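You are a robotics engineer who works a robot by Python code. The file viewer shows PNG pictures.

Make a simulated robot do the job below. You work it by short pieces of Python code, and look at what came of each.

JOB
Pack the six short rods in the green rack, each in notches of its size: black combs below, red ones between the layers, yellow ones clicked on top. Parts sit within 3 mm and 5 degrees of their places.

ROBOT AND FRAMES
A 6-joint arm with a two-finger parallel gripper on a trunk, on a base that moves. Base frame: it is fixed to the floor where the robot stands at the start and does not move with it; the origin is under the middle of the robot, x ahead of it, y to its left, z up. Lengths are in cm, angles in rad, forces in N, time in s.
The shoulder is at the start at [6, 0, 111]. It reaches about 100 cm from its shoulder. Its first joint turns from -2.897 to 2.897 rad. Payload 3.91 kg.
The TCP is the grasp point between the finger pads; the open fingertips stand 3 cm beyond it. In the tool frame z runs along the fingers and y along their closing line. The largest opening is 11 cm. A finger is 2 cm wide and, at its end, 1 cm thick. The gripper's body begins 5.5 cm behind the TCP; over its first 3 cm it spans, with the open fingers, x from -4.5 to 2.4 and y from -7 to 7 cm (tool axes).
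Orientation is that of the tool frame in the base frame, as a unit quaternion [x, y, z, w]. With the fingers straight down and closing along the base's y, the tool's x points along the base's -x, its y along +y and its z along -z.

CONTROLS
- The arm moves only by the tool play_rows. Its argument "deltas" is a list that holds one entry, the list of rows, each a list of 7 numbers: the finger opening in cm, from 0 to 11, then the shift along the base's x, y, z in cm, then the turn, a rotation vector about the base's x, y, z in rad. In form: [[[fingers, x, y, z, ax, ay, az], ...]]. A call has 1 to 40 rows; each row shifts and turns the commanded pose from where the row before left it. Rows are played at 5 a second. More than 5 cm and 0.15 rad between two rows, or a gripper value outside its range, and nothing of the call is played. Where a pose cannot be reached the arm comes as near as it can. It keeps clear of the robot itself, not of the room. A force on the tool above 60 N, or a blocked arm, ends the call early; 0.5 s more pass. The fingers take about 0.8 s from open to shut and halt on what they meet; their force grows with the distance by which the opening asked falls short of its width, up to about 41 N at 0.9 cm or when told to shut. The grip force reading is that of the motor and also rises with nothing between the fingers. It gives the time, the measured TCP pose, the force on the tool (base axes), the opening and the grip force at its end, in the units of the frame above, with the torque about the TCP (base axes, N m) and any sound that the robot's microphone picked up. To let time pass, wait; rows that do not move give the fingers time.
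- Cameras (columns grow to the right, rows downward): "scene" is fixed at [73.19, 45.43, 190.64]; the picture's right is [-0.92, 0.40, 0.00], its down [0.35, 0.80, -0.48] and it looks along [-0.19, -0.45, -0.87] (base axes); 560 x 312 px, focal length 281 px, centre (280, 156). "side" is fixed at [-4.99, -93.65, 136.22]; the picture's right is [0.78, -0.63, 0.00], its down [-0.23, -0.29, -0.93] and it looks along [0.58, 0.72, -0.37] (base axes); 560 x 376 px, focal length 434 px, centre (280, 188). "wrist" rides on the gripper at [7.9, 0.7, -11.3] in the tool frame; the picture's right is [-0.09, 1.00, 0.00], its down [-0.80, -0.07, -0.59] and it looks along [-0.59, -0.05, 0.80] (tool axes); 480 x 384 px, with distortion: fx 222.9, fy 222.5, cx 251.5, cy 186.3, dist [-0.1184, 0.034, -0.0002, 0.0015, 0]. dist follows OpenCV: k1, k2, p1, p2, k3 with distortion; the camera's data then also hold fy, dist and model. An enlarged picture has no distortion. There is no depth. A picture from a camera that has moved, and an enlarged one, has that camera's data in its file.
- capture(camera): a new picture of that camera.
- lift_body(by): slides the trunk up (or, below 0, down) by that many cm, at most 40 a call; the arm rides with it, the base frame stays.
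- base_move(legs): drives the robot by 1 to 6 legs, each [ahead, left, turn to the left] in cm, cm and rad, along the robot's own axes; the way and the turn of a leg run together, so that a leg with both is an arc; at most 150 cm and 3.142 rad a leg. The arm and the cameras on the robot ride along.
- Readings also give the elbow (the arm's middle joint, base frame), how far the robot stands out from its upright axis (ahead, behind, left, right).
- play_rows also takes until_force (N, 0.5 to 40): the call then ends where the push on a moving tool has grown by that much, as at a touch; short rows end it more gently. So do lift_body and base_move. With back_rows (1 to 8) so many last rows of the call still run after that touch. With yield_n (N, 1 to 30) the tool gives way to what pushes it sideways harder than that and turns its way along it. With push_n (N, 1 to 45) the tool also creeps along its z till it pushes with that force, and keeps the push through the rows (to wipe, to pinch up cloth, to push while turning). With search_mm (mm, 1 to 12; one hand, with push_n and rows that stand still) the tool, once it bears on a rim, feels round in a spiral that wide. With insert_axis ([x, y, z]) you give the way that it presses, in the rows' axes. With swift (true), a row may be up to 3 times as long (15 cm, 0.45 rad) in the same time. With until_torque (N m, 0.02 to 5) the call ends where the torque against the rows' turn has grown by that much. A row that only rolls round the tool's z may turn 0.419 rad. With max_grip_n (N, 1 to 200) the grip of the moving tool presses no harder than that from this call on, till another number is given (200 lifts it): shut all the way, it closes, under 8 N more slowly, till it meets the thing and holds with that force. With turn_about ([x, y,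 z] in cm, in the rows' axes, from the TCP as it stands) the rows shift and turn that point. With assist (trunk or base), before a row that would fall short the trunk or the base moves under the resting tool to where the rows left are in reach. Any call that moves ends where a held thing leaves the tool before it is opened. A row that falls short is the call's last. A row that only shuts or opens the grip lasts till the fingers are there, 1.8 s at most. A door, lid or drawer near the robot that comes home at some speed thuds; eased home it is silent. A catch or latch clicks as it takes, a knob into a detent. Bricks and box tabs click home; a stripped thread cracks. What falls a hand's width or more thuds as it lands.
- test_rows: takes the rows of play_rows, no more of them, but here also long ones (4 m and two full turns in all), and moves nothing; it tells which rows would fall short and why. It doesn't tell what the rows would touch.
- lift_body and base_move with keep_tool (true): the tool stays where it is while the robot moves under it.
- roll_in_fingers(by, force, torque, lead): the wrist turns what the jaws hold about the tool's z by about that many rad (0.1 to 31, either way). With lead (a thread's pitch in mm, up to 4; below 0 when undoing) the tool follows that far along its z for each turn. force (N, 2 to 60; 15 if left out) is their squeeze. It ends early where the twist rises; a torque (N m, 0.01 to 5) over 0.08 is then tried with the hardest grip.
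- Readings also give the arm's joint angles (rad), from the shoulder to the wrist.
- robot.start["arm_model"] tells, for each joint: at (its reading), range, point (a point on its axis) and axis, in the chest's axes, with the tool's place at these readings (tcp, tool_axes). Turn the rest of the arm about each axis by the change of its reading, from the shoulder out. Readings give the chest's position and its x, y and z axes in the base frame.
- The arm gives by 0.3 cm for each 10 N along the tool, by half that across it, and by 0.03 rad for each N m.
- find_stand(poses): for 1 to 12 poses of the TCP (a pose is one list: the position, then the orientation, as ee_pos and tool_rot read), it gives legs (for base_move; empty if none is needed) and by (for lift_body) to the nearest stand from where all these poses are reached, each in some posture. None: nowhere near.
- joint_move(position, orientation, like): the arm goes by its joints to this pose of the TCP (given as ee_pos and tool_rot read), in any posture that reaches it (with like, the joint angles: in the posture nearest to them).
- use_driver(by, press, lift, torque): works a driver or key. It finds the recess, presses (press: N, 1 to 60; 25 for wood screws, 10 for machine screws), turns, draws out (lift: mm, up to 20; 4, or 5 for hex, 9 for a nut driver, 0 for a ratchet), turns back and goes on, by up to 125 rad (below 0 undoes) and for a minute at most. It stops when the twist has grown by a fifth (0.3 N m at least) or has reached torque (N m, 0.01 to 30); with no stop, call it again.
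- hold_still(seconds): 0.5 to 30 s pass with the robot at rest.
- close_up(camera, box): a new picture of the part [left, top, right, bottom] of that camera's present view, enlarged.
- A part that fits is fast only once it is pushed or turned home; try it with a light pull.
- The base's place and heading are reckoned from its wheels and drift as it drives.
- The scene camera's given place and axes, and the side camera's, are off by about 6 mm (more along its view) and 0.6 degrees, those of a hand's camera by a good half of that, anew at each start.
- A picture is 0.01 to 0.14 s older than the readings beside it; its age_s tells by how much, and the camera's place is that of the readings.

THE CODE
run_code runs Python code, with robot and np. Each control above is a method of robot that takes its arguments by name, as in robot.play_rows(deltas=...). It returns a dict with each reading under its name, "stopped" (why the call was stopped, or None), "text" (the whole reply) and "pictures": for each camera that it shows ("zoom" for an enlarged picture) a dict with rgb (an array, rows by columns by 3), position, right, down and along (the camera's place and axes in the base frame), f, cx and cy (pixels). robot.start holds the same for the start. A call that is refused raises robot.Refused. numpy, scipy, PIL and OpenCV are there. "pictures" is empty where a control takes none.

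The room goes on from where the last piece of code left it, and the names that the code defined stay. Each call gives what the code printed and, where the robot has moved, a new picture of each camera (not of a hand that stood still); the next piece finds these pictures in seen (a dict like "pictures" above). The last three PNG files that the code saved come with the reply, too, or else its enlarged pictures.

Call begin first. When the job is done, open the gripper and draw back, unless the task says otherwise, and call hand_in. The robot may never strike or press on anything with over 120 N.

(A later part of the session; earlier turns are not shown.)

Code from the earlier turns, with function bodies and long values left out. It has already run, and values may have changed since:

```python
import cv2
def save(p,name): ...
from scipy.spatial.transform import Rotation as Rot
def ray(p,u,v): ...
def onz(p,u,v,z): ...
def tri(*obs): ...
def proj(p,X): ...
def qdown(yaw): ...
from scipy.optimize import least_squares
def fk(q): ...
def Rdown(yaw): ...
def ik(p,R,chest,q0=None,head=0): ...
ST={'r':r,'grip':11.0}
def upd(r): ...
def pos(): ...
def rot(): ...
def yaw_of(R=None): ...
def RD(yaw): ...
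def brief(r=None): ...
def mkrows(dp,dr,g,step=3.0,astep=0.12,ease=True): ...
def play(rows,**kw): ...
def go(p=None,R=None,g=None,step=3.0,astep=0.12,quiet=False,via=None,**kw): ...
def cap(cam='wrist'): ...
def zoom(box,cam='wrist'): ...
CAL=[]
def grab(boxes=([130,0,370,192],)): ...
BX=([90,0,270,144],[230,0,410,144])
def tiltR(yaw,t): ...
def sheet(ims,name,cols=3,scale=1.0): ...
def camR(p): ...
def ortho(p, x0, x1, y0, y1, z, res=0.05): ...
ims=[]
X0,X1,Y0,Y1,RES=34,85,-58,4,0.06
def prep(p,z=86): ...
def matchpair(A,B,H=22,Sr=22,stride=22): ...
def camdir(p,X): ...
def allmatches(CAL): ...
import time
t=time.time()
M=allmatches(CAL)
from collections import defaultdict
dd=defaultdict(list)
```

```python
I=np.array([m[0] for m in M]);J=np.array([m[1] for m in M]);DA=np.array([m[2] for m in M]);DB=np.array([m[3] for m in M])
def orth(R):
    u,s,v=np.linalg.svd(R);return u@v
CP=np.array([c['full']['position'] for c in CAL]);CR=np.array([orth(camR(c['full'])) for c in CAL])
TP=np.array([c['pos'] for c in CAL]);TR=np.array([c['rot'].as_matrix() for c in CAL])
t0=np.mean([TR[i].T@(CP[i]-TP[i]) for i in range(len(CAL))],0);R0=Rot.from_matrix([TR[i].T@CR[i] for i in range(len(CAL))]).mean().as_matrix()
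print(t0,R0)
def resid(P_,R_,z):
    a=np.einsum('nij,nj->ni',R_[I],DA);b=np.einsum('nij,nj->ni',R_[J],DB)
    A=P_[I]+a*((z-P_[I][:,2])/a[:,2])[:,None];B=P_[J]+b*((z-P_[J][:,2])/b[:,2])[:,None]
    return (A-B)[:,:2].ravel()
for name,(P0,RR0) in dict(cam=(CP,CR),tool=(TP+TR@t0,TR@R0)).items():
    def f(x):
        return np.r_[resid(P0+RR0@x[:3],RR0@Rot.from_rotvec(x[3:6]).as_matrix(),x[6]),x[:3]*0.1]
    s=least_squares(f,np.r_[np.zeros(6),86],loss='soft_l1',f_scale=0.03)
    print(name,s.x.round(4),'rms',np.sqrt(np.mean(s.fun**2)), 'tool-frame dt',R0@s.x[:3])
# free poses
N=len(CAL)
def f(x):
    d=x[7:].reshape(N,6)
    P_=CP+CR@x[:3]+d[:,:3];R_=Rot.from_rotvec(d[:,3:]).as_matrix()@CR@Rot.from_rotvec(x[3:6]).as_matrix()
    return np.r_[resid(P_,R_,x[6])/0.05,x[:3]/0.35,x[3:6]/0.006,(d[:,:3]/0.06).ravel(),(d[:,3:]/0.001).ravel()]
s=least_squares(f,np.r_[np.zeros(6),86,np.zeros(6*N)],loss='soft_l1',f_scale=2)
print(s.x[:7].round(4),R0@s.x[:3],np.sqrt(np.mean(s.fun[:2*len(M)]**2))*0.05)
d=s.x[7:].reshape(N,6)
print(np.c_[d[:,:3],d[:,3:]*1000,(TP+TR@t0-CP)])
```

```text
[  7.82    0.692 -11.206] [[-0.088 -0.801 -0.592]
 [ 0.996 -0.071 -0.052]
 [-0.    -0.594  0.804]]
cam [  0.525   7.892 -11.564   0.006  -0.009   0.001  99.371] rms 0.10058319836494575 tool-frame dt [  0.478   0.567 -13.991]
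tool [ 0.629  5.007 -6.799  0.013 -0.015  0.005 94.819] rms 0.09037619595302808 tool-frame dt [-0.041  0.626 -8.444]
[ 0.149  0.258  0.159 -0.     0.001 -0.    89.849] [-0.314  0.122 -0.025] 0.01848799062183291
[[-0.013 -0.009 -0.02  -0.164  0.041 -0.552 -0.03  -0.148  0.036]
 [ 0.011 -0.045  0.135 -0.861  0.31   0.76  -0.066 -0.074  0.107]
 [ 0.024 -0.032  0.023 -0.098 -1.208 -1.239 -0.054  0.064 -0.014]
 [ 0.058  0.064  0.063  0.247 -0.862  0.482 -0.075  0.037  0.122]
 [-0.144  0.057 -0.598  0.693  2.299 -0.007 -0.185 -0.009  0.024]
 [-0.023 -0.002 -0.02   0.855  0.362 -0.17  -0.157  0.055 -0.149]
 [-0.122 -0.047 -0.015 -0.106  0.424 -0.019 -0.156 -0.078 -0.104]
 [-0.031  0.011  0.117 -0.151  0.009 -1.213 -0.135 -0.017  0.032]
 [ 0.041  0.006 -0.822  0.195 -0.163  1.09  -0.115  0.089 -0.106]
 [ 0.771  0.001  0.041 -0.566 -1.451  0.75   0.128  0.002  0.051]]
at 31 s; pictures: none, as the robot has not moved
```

```python
def resid(P_,R_,z):
    a=np.einsum('nij,nj->ni',R_[I],DA);b=np.einsum('nij,nj->ni',R_[J],DB)
    A=P_[I]+a*((z-P_[I][:,2])/a[:,2])[:,None];B=P_[J]+b*((z-P_[J][:,2])/b[:,2])[:,None]
    h=(P_[I][:,2]+P_[J][:,2])/2-z
    return ((A-B)[:,:2]*35/h[:,None]).ravel()
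def fitall():
  global s
  for name,(P0,RR0) in dict(cam=(CP,CR),tool=(TP+TR@t0,TR@R0)).items():
    def f(x):
        return np.r_[resid(P0+RR0@x[:3],RR0@Rot.from_rotvec(x[3:6]).as_matrix(),x[6]),x[:3]*1]
    s=least_squares(f,np.r_[np.zeros(6),86],loss='soft_l1',f_scale=0.05)
    print(name,s.x.round(4),'rms',np.sqrt(np.mean(s.fun**2)), 'tool-frame dt',R0@s.x[:3])
  N=len(CP)
  def f(x):
    d=x[7:].reshape(N,6)
    P_=CP+CR@x[:3]+d[:,:3];R_=Rot.from_rotvec(d[:,3:]).as_matrix()@CR@Rot.from_rotvec(x[3:6]).as_matrix()
    e=resid(P_,R_,x[6])/0.03
    e=np.sign(e)*np.sqrt(2*(np.sqrt(1+e*e)-1))
    return np.r_[e*0.5,x[:3]/0.35,x[3:6]/0.006,(d[:,:3]/0.07).ravel(),(d[:,3:]/0.001).ravel()]
  s=least_squares(f,np.r_[np.zeros(6),86,np.zeros(6*N)])
  print(s.x[:7].round(4),R0@s.x[:3],np.sqrt(np.mean(s.fun[:2*len(I)]**2))*0.06)
  print('sd',np.sqrt(np.diag(np.linalg.inv(s.jac.T@s.jac)))[:7])
  d=s.x[7:].reshape(N,6)
  print(np.c_[d[:,:3],d[:,3:]*1000,(TP+TR@t0-CP)])
fitall()
```

```text
cam [  0.532   7.053 -10.477   0.005  -0.009   0.001  97.951] rms 0.18969318502973456 tool-frame dt [  0.506   0.577 -12.617]
tool [ 0.596  4.413 -6.066  0.012 -0.014  0.005 93.831] rms 0.131912466952995 tool-frame dt [ 0.004  0.598 -7.501]
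[ 0.165 -0.504 -0.415 -0.     0.     0.    85.868] [ 0.635  0.222 -0.034] 0.01559140239706635
sd [0.053 0.215 0.284 0.001 0.003 0.004 0.425]
[[ 0.02  -0.01  -0.044 -0.078 -0.184 -0.6   -0.03  -0.148  0.036]
 [ 0.022 -0.04   0.067 -0.832  0.245  0.861 -0.066 -0.074  0.107]
 [ 0.05  -0.047 -0.029 -0.176 -1.244 -1.152 -0.054  0.064 -0.014]
 [ 0.085  0.045  0.029  0.116 -0.856  0.518 -0.075  0.037  0.122]
 [-0.14   0.061  0.104  0.253  1.808  0.122 -0.185 -0.009  0.024]
 [-0.006  0.02  -0.057  0.767  0.261 -0.287 -0.157  0.055 -0.149]
 [-0.093 -0.043 -0.051 -0.37   0.57  -0.062 -0.156 -0.078 -0.104]
 [-0.021  0.01   0.076 -0.083  0.049 -1.131 -0.135 -0.017  0.032]
 [ 0.05   0.023 -0.098  0.188 -0.277  1.041 -0.115  0.089 -0.106]
 [ 0.033 -0.018  0.004 -0.521 -0.595  0.696  0.128  0.002  0.051]]
at 31 s; pictures: none, as the robot has not moved
```

```python
CALX=s.x.copy()
TC=t0+R0@CALX[:3]; RC=R0@Rot.from_rotvec(CALX[3:6]).as_matrix()
print(TC,RC)
def toolcam(p):
    q=dict(p);q.update(position=TC.copy(),right=RC[:,0],down=RC[:,1],along=RC[:,2]);return q
def setpose(p,P,R):
    q=dict(p);q.update(position=np.array(P),right=R[:,0],down=R[:,1],along=R[:,2]);return q
def mark(p,pts,col=(255,0,255),im=None,r=3):
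    im=p['rgb'].copy() if im is None else im
    for u,v in proj(p,pts):
        if abs(u)<1e4 and abs(v)<1e4: cv2.circle(im,(int(round(u*16)),int(round(v*16))),r*16,col,1,cv2.LINE_AA,4)
    return im
zl=toolcam(zoom([130,140,200,196]));zr=toolcam(zoom([305,130,375,186]))
pts=[[x,sy*y,3] for x in(-1,1) for y in (5.5,6.5) for sy in(-1,1)]
sheet([mark(zl,pts),mark(zr,pts)],'a.png',2,1.5)
d=CALX[7:].reshape(-1,6)
for n,c in enumerate(CAL):
    P_=CP[n]+CR[n]@CALX[:3]+d[n,:3];R_=Rot.from_rotvec(d[n,3:]).as_matrix()@CR[n]@Rot.from_rotvec(CALX[3:6]).as_matrix()
    c['zc']=[setpose(p,P_,R_) for p in c['z']]
pins0=np.array([[46.67,-33.77,97.2],[62.86,-34.94,97.2],[47.43,-18.73,97.2],[63.84,-19.8,97.2]])
ims=[]
for k in range(4):
    for n,c in enumerate(CAL):
        im=np.zeros((120,120,3),np.uint8)
        for p in c['zc']:
            a,m=ortho(p,pins0[k,0]-1.8,pins0[k,0]+1.79,pins0[k,1]-1.8,pins0[k,1]+1.79,97.2,0.03)
            if m.sum()>(im.sum(2)>0).sum(): im=a
        ims.append(im)
sheet(ims,'b.png',10)
```

```text
[  8.454   0.914 -11.241] [[-0.088 -0.801 -0.592]
 [ 0.996 -0.071 -0.052]
 [-0.001 -0.595  0.804]]
at 31 s; pictures: a.png, b.png
```

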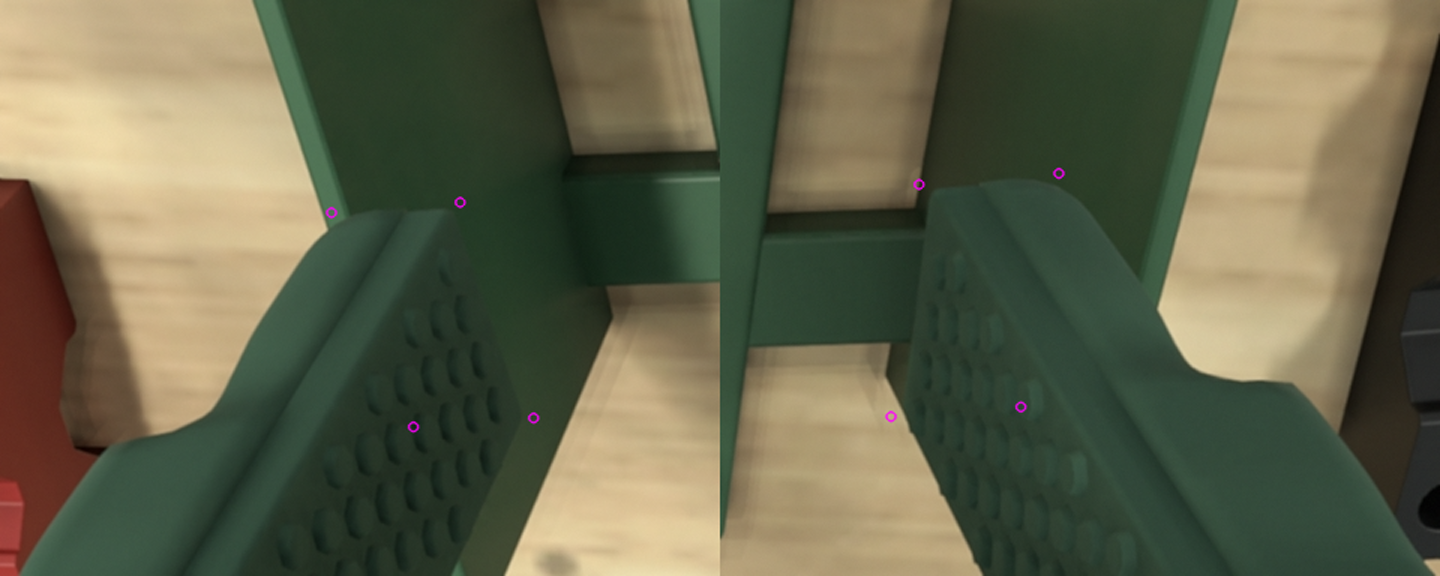

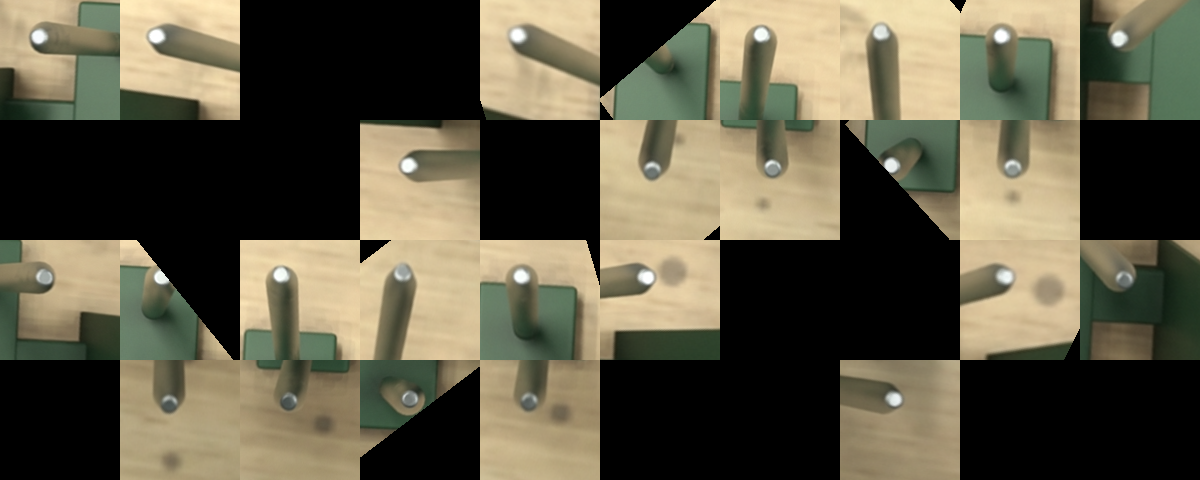

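```python
def pintip(p,X,z,win=1.0,res=0.02):
    a,m=ortho(p,X[0]-win,X[0]+win,X[1]-win,X[1]+win,z,res)
    f=a.astype(np.float32)
    # flat tip is neutral or bluish, the rest is warm or green
    sc=(f[...,2]+5)/(np.maximum(f[...,0],f[...,1])+5); sc[~m]=0; sc[f.mean(2)<55]=0
    sc=np.clip((sc-0.8)/0.15,0,1)
    r=int(0.22/res);k=np.zeros((4*r+1,4*r+1),np.float32);cv2.circle(k,(2*r,2*r),r,1,-1);k/=k.sum()
    c=cv2.GaussianBlur(cv2.filter2D(sc,-1,k),(0,0),3)
    i,j=np.unravel_index(c.argmax(),c.shape)
    if c[i,j]<0.55 or not m[max(0,i-18):i+18,max(0,j-18):j+18].all(): return None
    return np.array([X[0]-win+i*res,X[1]-win+j*res,z])
PINS=[]
for k in range(4):
    obs=[]
    for c in CAL:
        for p in c['zc']:
            X=pintip(p,pins0[k]+[-0.55,-0.45,0],97.2)
            if X is not None: obs.append((p,*proj(p,X)[0]))
    X,e=tri(*obs);print(X,e);PINS.append(X)
PINS=np.array(PINS)
print(np.linalg.norm(PINS[1]-PINS[0]),np.linalg.norm(PINS[3]-PINS[2]),np.linalg.norm(PINS[2]-PINS[0]),np.linalg.norm(PINS[3]-PINS[1]))
for a,b in((0,1),(2,3)): print(np.arctan2(*(PINS[b]-PINS[a])[[1,0]]))
for a,b in((0,2),(1,3)): print(np.arctan2(*(PINS[b]-PINS[a])[[1,0]])-np.pi/2)
```

```text
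[ 45.978 -34.332  97.404] [0.01, 0.01, 0.01, 0.02, 0.01, 0.01, 0.02]
[ 62.401 -35.165  97.402] [0.01, 0.02, 0.01, 0.0]
[ 46.746 -19.281  97.393] [0.03, 0.02, 0.0, 0.02, 0.01, 0.01, 0.02]
[ 63.174 -20.123  97.438] [0.01, 0.01, 0.01, 0.01, 0.01]
16.444549059351193 16.449999208220326 15.070786843699793 15.061891080177741
-0.05068545574904734
-0.05122869883961971
-0.0509892307484332
-0.05134709909672619
at 31 s; pictures: none, as the robot has not moved
```

```python
def fixpose(p):
    # mean of the two noisy pose sources, with the calibrated mount
    Rt=rot().as_matrix();Pt=pos()
    Rc=orth(camR(p))@R0.T;Pc=np.array(p['position'])-Rc@t0
    R=Rot.from_matrix([Rt,Rc]).mean().as_matrix();P_=(Pt+Pc)/2
    q=setpose(p,P_+R@TC,R@RC);q['tcp']=P_;q['R']=R;return q
def wz(box): return fixpose(zoom(box))
def wzat(X,half=40):
    f=fixpose(cap());u,v=proj(f,X)[0]
    hw,hh=half,half*0.8
    u=np.clip(u,hw,480-hw);v=np.clip(v,hh,384-hh)
    return wz([u-hw,v-hh,u+hw,v+hh])
go([56,0,110],-0.8,quiet=True)
go([56.5,4,101],-1.62)
A1=wzat([56.3,-5.8,87.5],85);A2=wzat([56.6,3.2,87.5],110)
sheet([A1,A2],'a.png',2,1.5)
```

```text
t 36.0 pos [ 56.46   4.16 100.45] yaw -1.6161 z-ax [ 0.004 -0.002] F [0.1, 0.6, 0.3] T [0.01, 0.01, -0.01] w 10.99 gf 0.0 stop None
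    ["joints allow a turn about the tool's z of: [0.698, -5.061]"]
at 36 s; pictures: scene, wrist, side, a.png
```

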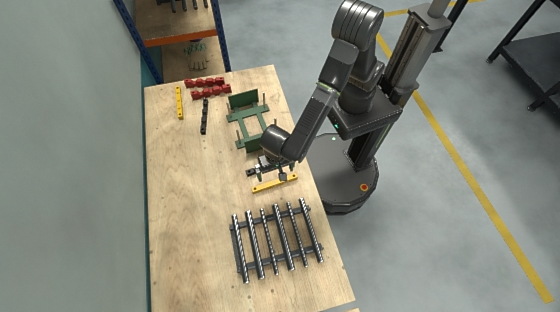

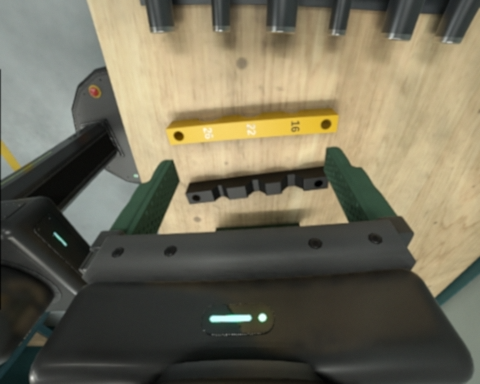

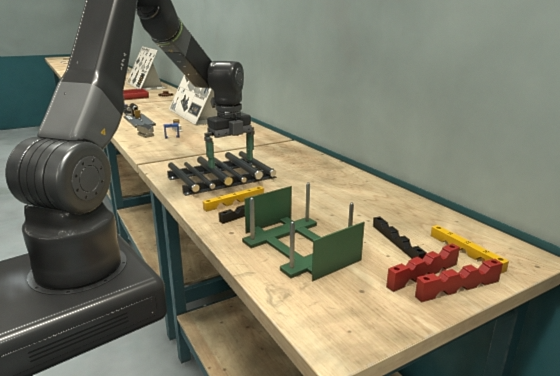

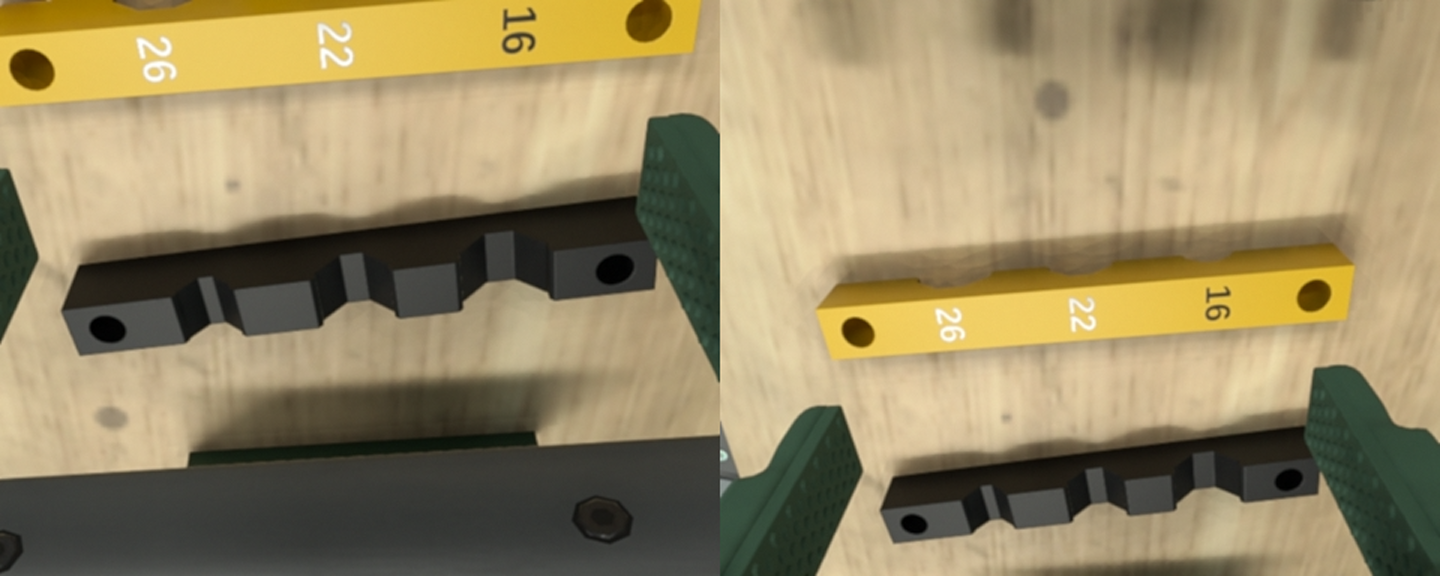

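```python
print(ST['r']['text'])
go([56.5,0,104],-1.62)
A3=wzat([56.3,-5.8,87.5],95);A4=wzat([56.6,3.2,87.5],105)
go([64,22,106],-1.72)
B1=wzat([58,22,88],110);B2=wzat([71,20,88],110);B0=fixpose(cap())
sheet([A3,A4,B1,B2],'a.png',2,1.5)
```

```text
time: 36.0
ee_pos: [56.46, 4.16, 100.45]
tool_rot: [0.723, 0.691, 0.001, 0.002]
force: [0.1, 0.6, 0.3]
ft_torque: [0.01, 0.01, -0.01]
grip_width: 10.99
grasp_force: 0.0
joint angles: [-0.557, 0.731, 0.0, 1.471, -0.003, 0.937, 2.175]
elbow: [30.68, -4.25, 146.29]
joints allow a turn about the tool's z of: [0.698, -5.061]
trunk travel left (down, up): [-52.5, 1.5]
robot x, y, heading: [3.26, -17.48, -0.003]
stands out: [60.0, 28.0, 32.7, 28.0]
chest position: [3.68, -17.33, 111.03]
chest axes: [[1.0, 0.0005, -0.001], [-0.0005, 1.0, -0.0009], [0.001, 0.0009, 1.0]]
t 37.0 pos [ 56.43   0.02 104.2 ] yaw -1.6217 z-ax [-0.002 -0.004] F [-0.4, 0.0, 0.1] T [-0.02, -0.02, -0.01] w 10.99 gf 0.1 stop None
    ["joints allow a turn about the tool's z of: [0.873, -5.061]"]
t 39.3 pos [ 63.86  21.96 105.89] yaw -1.7194 z-ax [-0.005  0.003] F [-0.1, -0.5, 0.2] T [0.01, 0.03, -0.02] w 10.99 gf 0.0 stop None
    ["joints allow a turn about the tool's z of: [0.524, -5.411]"]
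at 39 s; pictures: scene, wrist, side, a.png
```

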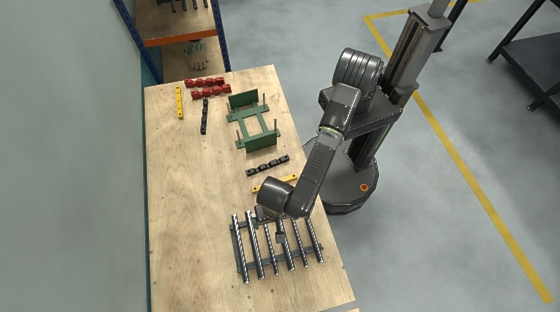

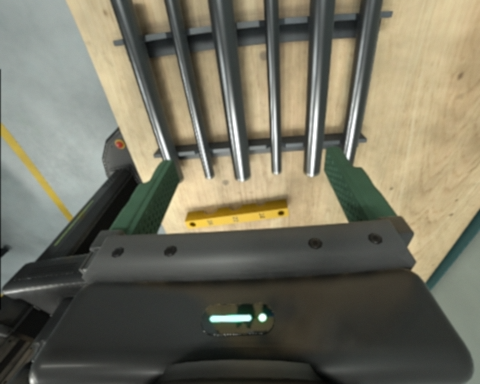

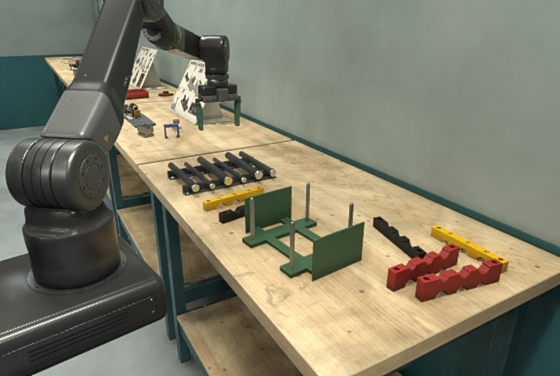

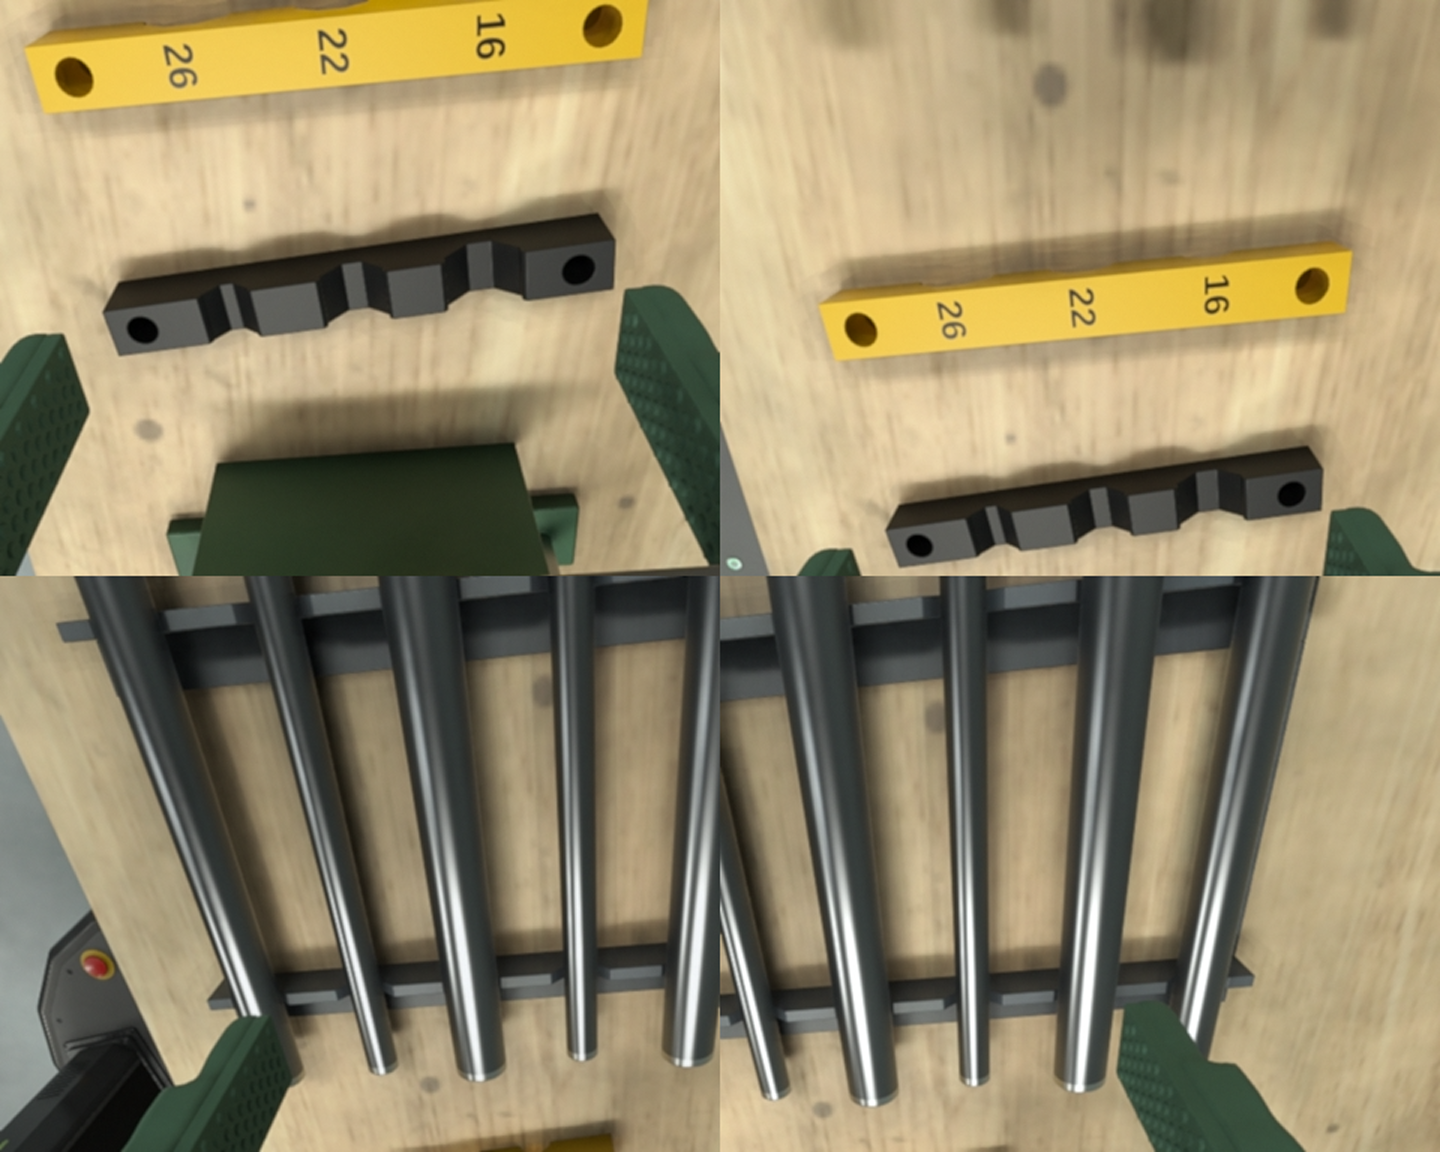

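```python
go([65,29,110],-1.72)
B3=wzat([58.5,24,88],100);B4=wzat([72,22,88],100)
go([63,14,110],-0.2,astep=0.14)
go([63,16,110],1.42,astep=0.14)
B5=wzat([58.5,22,88],100);B6=wzat([72,20,88],100)
sheet([B3,B4,B5,B6],'a.png',2,1.3)
go([68,-40,110],0.0,astep=0.14)
go([73,-48,106],-0.2)
C1=wzat([67,-55.5,89],90);C2=wzat([74,-40.3,88],90);C3=wzat([82.7,-52.8,88],90)
sheet([C1,C2,C3],'b.png',2,1.3)
```

```text
t 40.5 pos [ 65.06  28.8  109.97] yaw -1.7209 z-ax [ 0.001 -0.002] F [0.3, -0.7, -0.2] T [0.0, 0.0, -0.03] w 10.99 gf 0.1 stop None
    ["joints allow a turn about the tool's z of: [0.349, -5.411]"]
t 43.2 pos [ 63.4   14.1  109.93] yaw -0.2003 z-ax [-0.006  0.005] F [0.0, 0.0, -0.7] T [-0.04, 0.0, 0.01] w 10.99 gf 0.0 stop None
    ["joints allow a turn about the tool's z of: [2.094, -3.84]"]
t 46.2 pos [ 62.86  15.97 110.07] yaw 1.4235 z-ax [0.    0.003] F [-1.0, -0.5, 0.2] T [0.01, 0.0, 0.0] w 10.99 gf 0.0 stop None
    ["joints allow a turn about the tool's z of: [3.665, -2.094]"]
t 51.4 pos [ 67.93 -40.07 110.02] yaw -0.0000 z-ax [-0.002  0.   ] F [0.4, 0.7, 0.7] T [0.01, -0.01, -0.03] w 10.99 gf 0.1 stop None
    ["joints allow a turn about the tool's z of: [3.142, -2.618]"]
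t 52.8 pos [ 73.07 -48.05 106.24] yaw -0.2023 z-ax [-0.004  0.   ] F [0.2, -0.3, -0.3] T [0.0, 0.0, -0.01] w 10.99 gf 0.0 stop None
    ["joints allow a turn about the tool's z of: [3.142, -2.793]"]
at 53 s; pictures: scene, wrist, side, a.png, b.png
```

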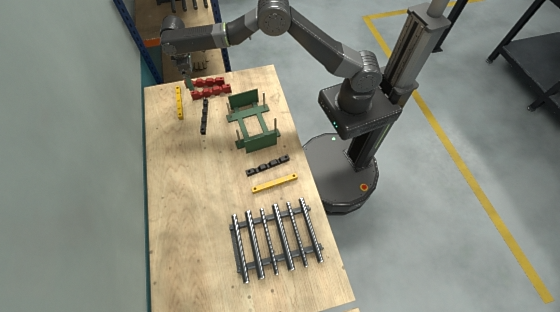

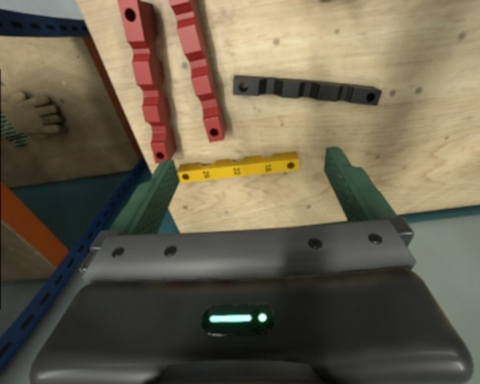

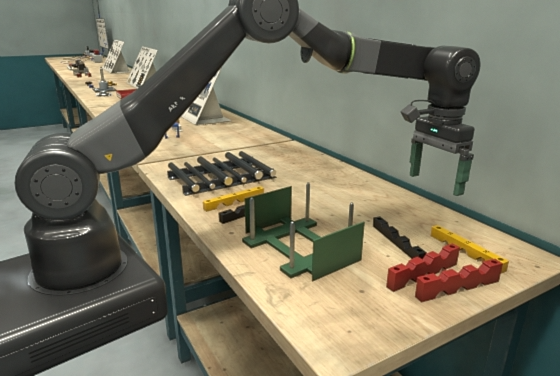

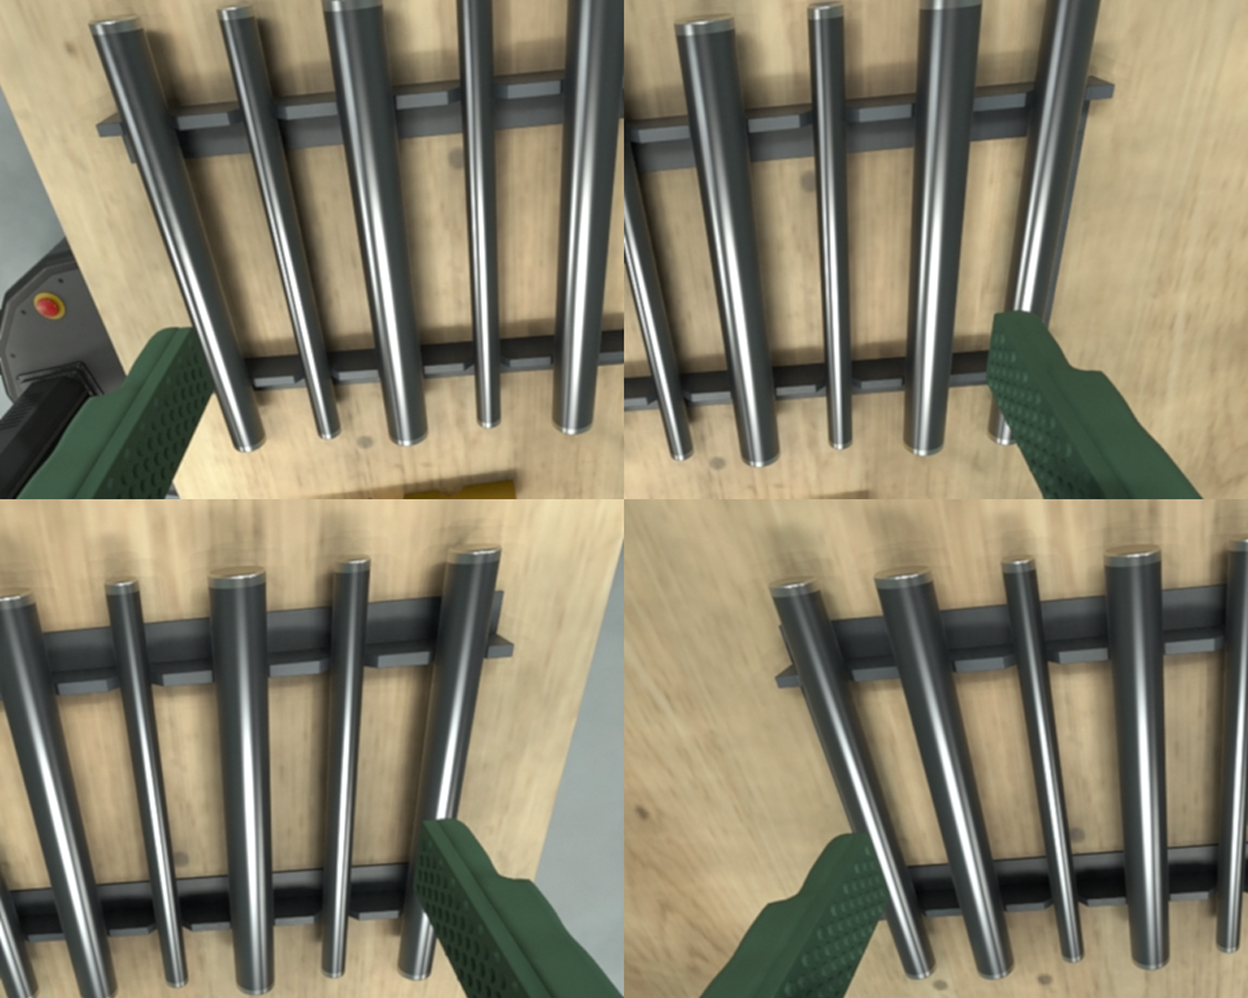

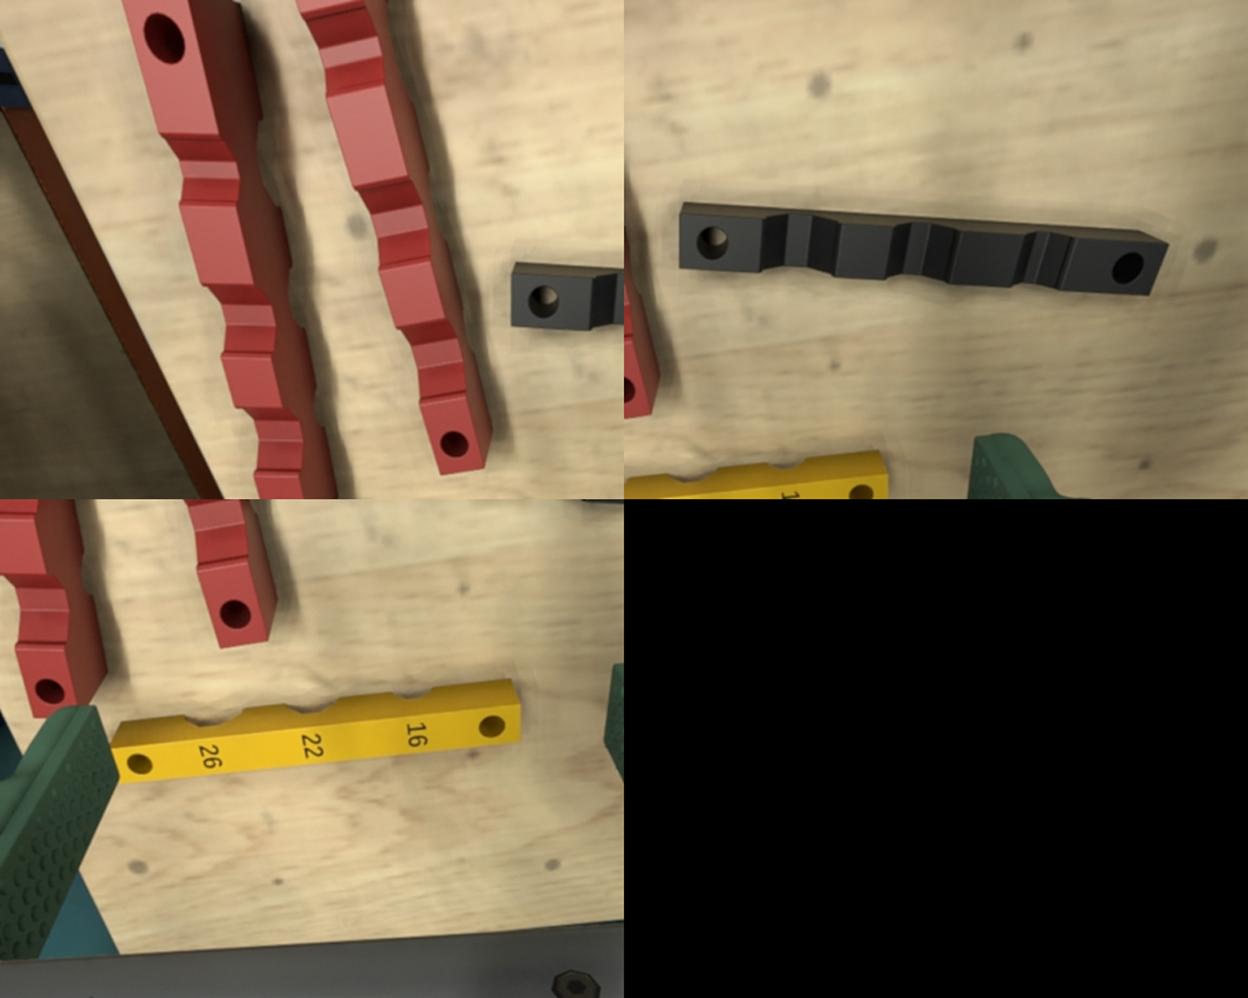

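```python
go([68,-46,101],-1.75,astep=0.14)
C4=wzat([67,-52.5,88],105);C4b=fixpose(cap())
go([68,-54,106],-1.75,astep=0.14)
C5=wzat([67.5,-56,89],100)
sr=zoom([380,240,510,310],'side')
sheet([C4,C5,sr],'a.png',2,1.3)
```

```text
t 55.8 pos [ 67.93 -45.86 100.95] yaw -1.7493 z-ax [-0.008  0.004] F [0.3, -0.4, 0.1] T [-0.01, 0.01, -0.04] w 10.99 gf 0.0 stop None
    ["joints allow a turn about the tool's z of: [1.571, -4.363]"]
t 57.1 pos [ 68.21 -54.21 105.93] yaw -1.7493 z-ax [-0.005 -0.007] F [0.0, 0.3, 0.8] T [0.02, 0.0, 0.0] w 10.99 gf 0.1 stop None
    ["joints allow a turn about the tool's z of: [1.571, -4.189]"]
at 57 s; pictures: scene, wrist, side, a.png
```

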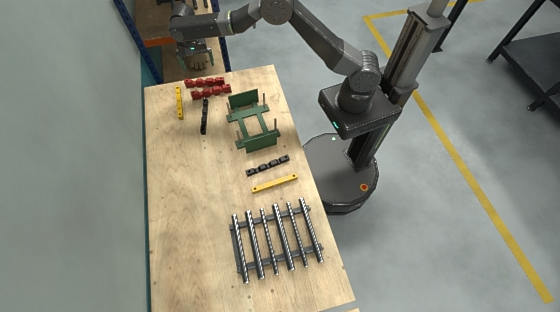

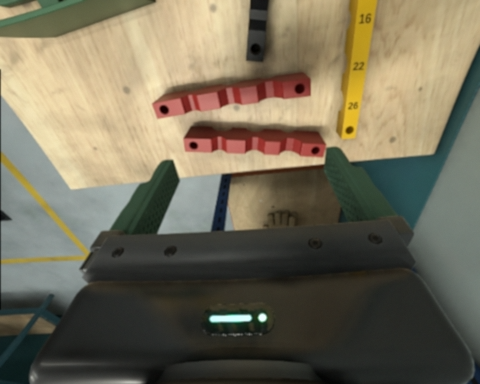

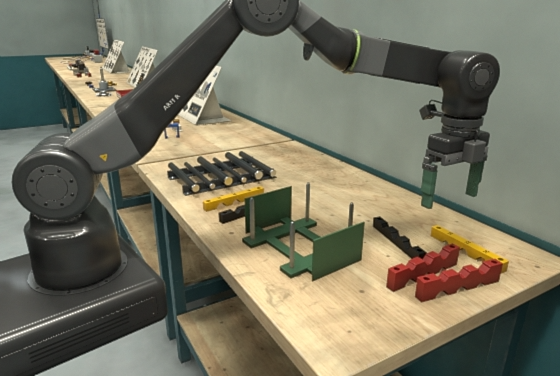

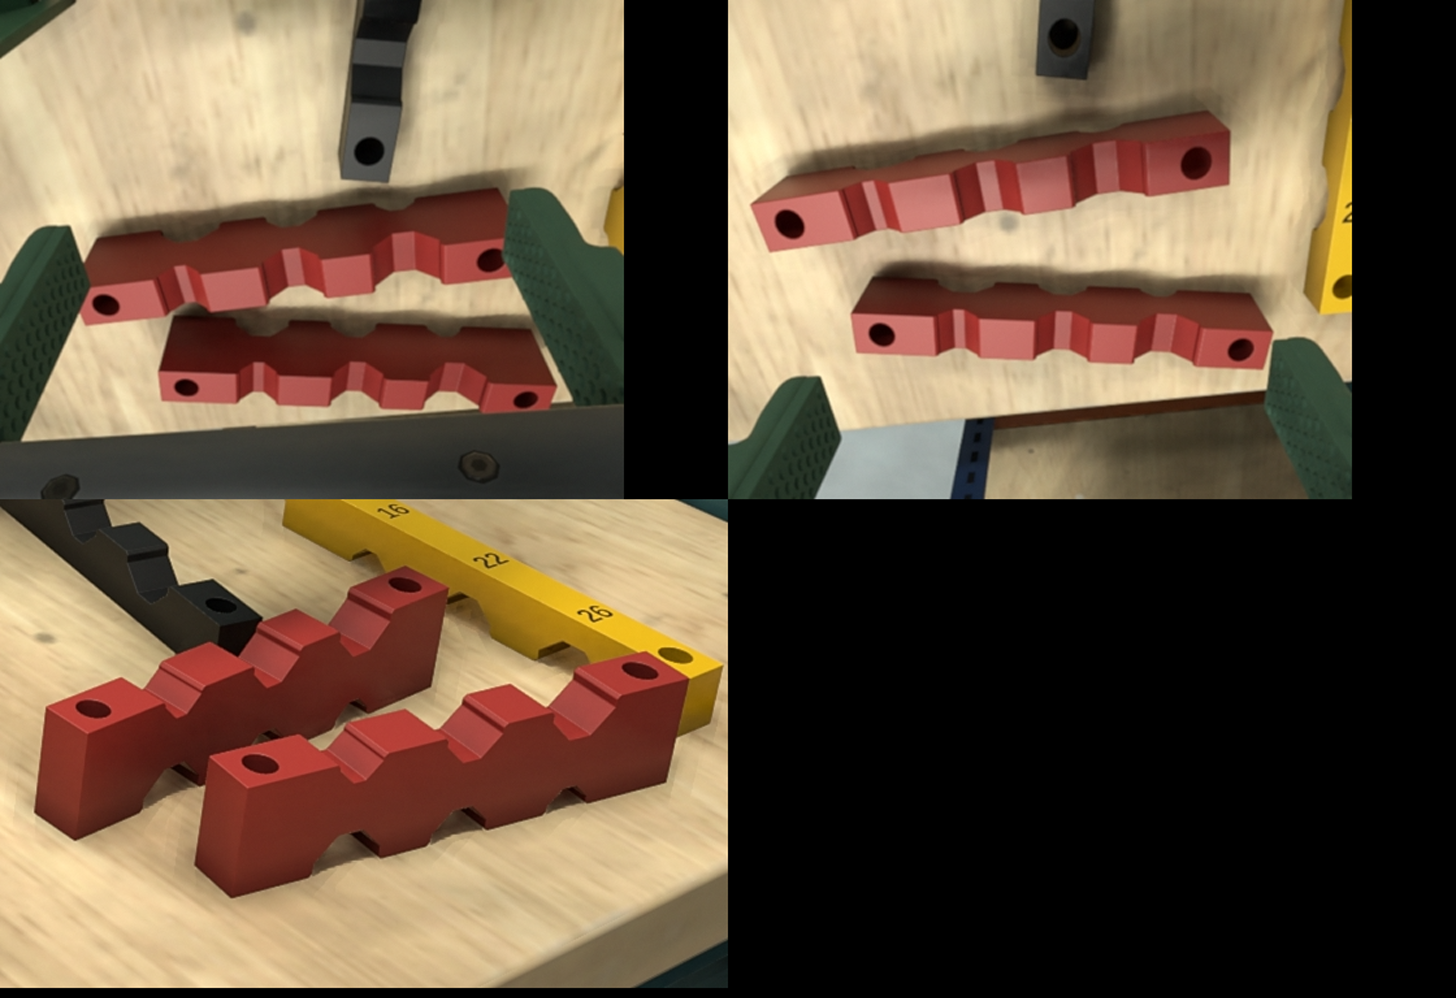

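```python
from scipy.ndimage import map_coordinates
def hole(p,X,z,win=1.0,res=0.015,rr=(0.42,0.62),dbg=None):
    W=win+0.8
    a,m=ortho(p,X[0]-W,X[0]+W,X[1]-W,X[1]+W,z,res)
    if m.mean()<0.5: return None
    g=cv2.GaussianBlur(np.log(a.astype(np.float32)[...,:2].mean(2)+12),(0,0),1.2)
    th=np.linspace(0,2*np.pi,48,endpoint=False);c_,s_=np.cos(th),np.sin(th)
    def score(ci,cj,r):
        ci=np.asarray(ci)[...,None];cj=np.asarray(cj)[...,None]
        o=map_coordinates(g,[ci+(r+3)*c_,cj+(r+3)*s_],order=1);i=map_coordinates(g,[ci+(r-3)*c_,cj+(r-3)*s_],order=1)
        return np.sqrt(np.clip(o-i,0,None)+1e-4).mean(-1)
    n=a.shape[0];cs=np.arange(n/2-win/res,n/2+win/res,3);CI,CJ=np.meshgrid(cs,cs,indexing='ij')
    best=(-1,)
    for r in np.arange(rr[0],rr[1],0.04)/res:
        sc=score(CI,CJ,r);k=np.unravel_index(sc.argmax(),sc.shape)
        if sc[k]>best[0]: best=(sc[k],CI[k],CJ[k],r)
    from scipy.optimize import minimize
    o=minimize(lambda x:-score(x[0],x[1],x[2]),best[1:],method='Nelder-Mead',options=dict(initial_simplex=np.array(best[1:])+np.r_[np.zeros((1,3)),2*np.eye(3)]))
    ci,cj,r=o.x
    if dbg is not None:
        b=a.copy();cv2.circle(b,(int(cj*16),int(ci*16)),int(r*16),(0,255,255),1,cv2.LINE_AA,4);dbg.append(cv2.resize(b,(160,160)))
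    if not m[int(max(0,ci-r)):int(ci+r),int(max(0,cj-r)):int(cj+r)].all(): return None
    return np.array([X[0]-W+ci*res,X[1]-W+cj*res,z]),r*res,-o.fun
dbg=[]
H0=dict(b1=([[47.8,-5.3],[64.2,-6.8]],88.2,[A1,A2,A3,A4]),y1=([[48.3,3.6],[64.7,2.8]],88.2,[A1,A2,A3,A4]),b2=([[70.7,-48.3],[76.3,-32.9]],88.2,[C2]),y2=([[81,-61.2],[83.5,-45]],88.2,[C3]),r1=([[58.3,-51.4],[74.6,-53.5]],90,[C4,C5]),r2=([[60,-57],[75.6,-62.2]],90,[C4,C5]))
for k,(hs,z,views) in H0.items():
    for p in views:
        o=[hole(p,h,z,dbg=dbg) for h in hs]
        if all(x is not None for x in o):
            a,b=o[0][0],o[1][0];L=np.linalg.norm(b-a);zz=p['position'][2]-(p['position'][2]-z)*16.4/L
            sc=16.4/L;a2=p['position']+(a-p['position'])*sc;b2=p['position']+(b-p['position'])*sc
            print(k,'L %.3f'%L,'c',(a2+b2)/2,'ang %.4f'%np.arctan2(*(b-a)[[1,0]]),'r %.3f %.3f'%(o[0][1],o[1][1]),'sc %.2f %.2f'%(o[0][2],o[1][2]))
sheet(dbg,'a.png',8)
```

```text
b1 L 17.438 c [56.537 -4.723 89.6  ] ang -0.0167 r 0.558 0.527 sc 1.13 0.38
b1 L 17.417 c [56.523 -4.721 89.573] ang -0.0152 r 0.527 0.544 sc 1.02 0.36
b1 L 17.573 c [56.583 -4.898 90.019] ang -0.0214 r 0.550 0.399 sc 1.12 0.41
b1 L 17.438 c [56.502 -4.936 89.822] ang -0.0142 r 0.534 0.542 sc 1.07 0.35
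y1 L 16.623 c [56.582  3.224 88.516] ang -0.0508 r 0.567 0.575 sc 0.85 0.79
y1 L 16.626 c [56.546  3.175 88.571] ang -0.0507 r 0.579 0.575 sc 0.86 0.79
y1 L 16.624 c [56.541  3.189 88.568] ang -0.0498 r 0.569 0.577 sc 0.85 0.80
b2 L 16.609 c [ 73.26  -40.416  88.569] ang 1.2248 r 0.597 0.575 sc 0.66 0.95
y2 L 16.652 c [ 81.888 -52.807  88.644] ang 1.4049 r 0.562 0.569 sc 0.75 0.72
r1 L 16.610 c [ 66.161 -52.183  90.28 ] ang -0.1223 r 0.544 0.542 sc 0.98 0.84
r1 L 16.645 c [ 66.252 -52.177  90.4  ] ang -0.1235 r 0.559 0.580 sc 1.06 0.84
r2 L 16.628 c [ 67.429 -59.205  90.303] ang -0.3100 r 0.530 0.535 sc 0.92 0.83
r2 L 16.640 c [ 67.485 -59.223  90.392] ang -0.3118 r 0.545 0.553 sc 1.03 0.90
at 57 s; pictures: a.png
```

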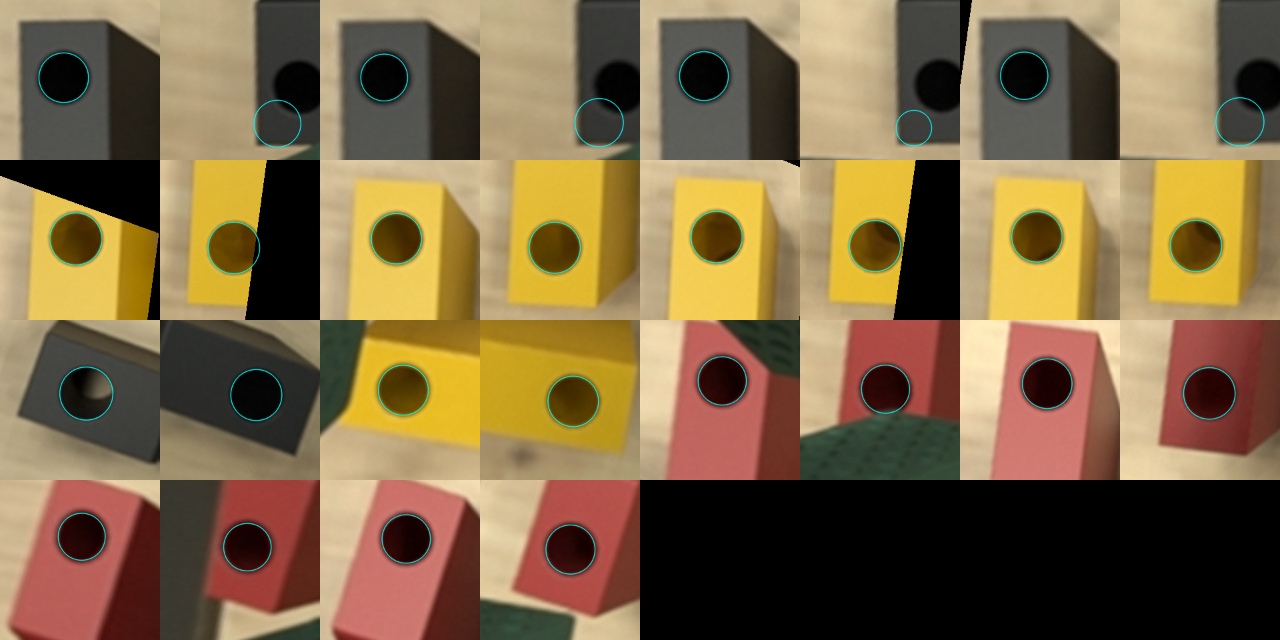

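```python
def plane(p,O,e1,e2,r1,r2,res=0.02):
    a=np.arange(r1[0],r1[1],res if r1[1]>r1[0] else -res);b=np.arange(r2[0],r2[1],res if r2[1]>r2[0] else -res)
    B,A=np.meshgrid(b,a,indexing='ij')
    P3=np.array(O)+A.reshape(-1,1)*np.array(e1)+B.reshape(-1,1)*np.array(e2)
    uv=proj(p,P3).astype(np.float32).reshape(*A.shape,2)
    im=cv2.remap(p['rgb'],uv[...,0],uv[...,1],cv2.INTER_CUBIC)
    return im,a,b
def grid(im,a,b,gam=1.0,stp=1):
    im=(255*(im/255.)**gam).astype(np.uint8).copy();o=im.copy()
    for t in range(int(np.ceil(a.min())),int(a.max())+1,stp):
        j=int(np.abs(a-t).argmin());cv2.line(o,(j,0),(j,len(b)),(0,255,255),1);cv2.putText(im,str(t),(j+2,12),0,0.4,(255,0,255),1);cv2.putText(o,str(t),(j+2,12),0,0.4,(255,0,255),1)
    for t in range(int(np.ceil(b.min())),int(b.max())+1,stp):
        i=int(np.abs(b-t).argmin());cv2.line(o,(0,i),(len(a),i),(0,255,255),1);cv2.putText(im,str(t),(2,i-2),0,0.4,(255,0,255),1);cv2.putText(o,str(t),(2,i-2),0,0.4,(255,0,255),1)
    return cv2.addWeighted(im,0.7,o,0.3,0)
def combpose(p,hs,z,L0=16.42,dbg=None):
    o=[hole(p,h,z,dbg=dbg) for h in hs]
    a,b=o[0][0],o[1][0];L=np.linalg.norm(b-a);sc=L0/L
    a2=p['position']+(a-p['position'])*sc;b2=p['position']+(b-p['position'])*sc
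    return (a2+b2)/2,float(np.arctan2(*(b-a)[[1,0]])),(round(o[0][2],2),round(o[1][2],2))
ims=[]
for p,hs,z,gam in [(A2,[[47.8,-4.7],[64.3,-5.6]],88.5,0.5),(C4,[[58,-51.2],[74.3,-53.2]],90.3,0.6),(C4,[[59.6,-56.7],[75.2,-61.7]],90.3,0.6),(C3,[[80.5,-60.9],[83.2,-44.7]],88.5,1)]:
    c,an,sc=combpose(p,hs,z);print(c,an,sc)
    e=np.array([np.cos(an),np.sin(an),0]);n=np.array([-e[1],e[0],0])
    im,a,b=plane(p,[c[0]+n[0],c[1]+n[1],0],e,[0,0,1],(-10.5,10.5),(91.2,85.3),0.018)
    ims.append(grid(im,a,b,gam))
sheet(ims,'a.png',1)
RC0=PINS.mean(0);RY=-0.0511
EX=np.array([np.cos(RY),np.sin(RY),0]);EY=np.array([-EX[1],EX[0],0]);EZ=np.array([0,0,1.])
def rk(a,b,z): return np.array([RC0[0],RC0[1],0])+a*EX+b*EY+z*EZ
for n in (0,2,9): 
    c=CAL[n];c['fullc']=setpose(c['full'],c['zc'][0]['position'],camR(c['zc'][0]))
ims=[]
for n,k in ((0,0),(0,1),(9,0),(9,1)):
    im,a,b=plane(CAL[n]['zc'][k],rk(0,0,95.2),EY,EX,(-14,14),(-9,9),0.04);ims.append(grid(im,a,b))
sheet(ims,'b.png',2)
```

```text
[56.069 -5.339 88.484] 0.012436486821930869 (np.float64(1.02), np.float64(0.96))
[ 66.156 -52.204  90.251] -0.12241359541953277 (np.float64(0.98), np.float64(0.85))
[ 67.422 -59.237  90.271] -0.31013590094035226 (np.float64(0.93), np.float64(0.84))
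[ 81.91  -52.817  88.606] 1.404773734452264 (np.float64(0.75), np.float64(0.72))
at 57 s; pictures: a.png, b.png
```

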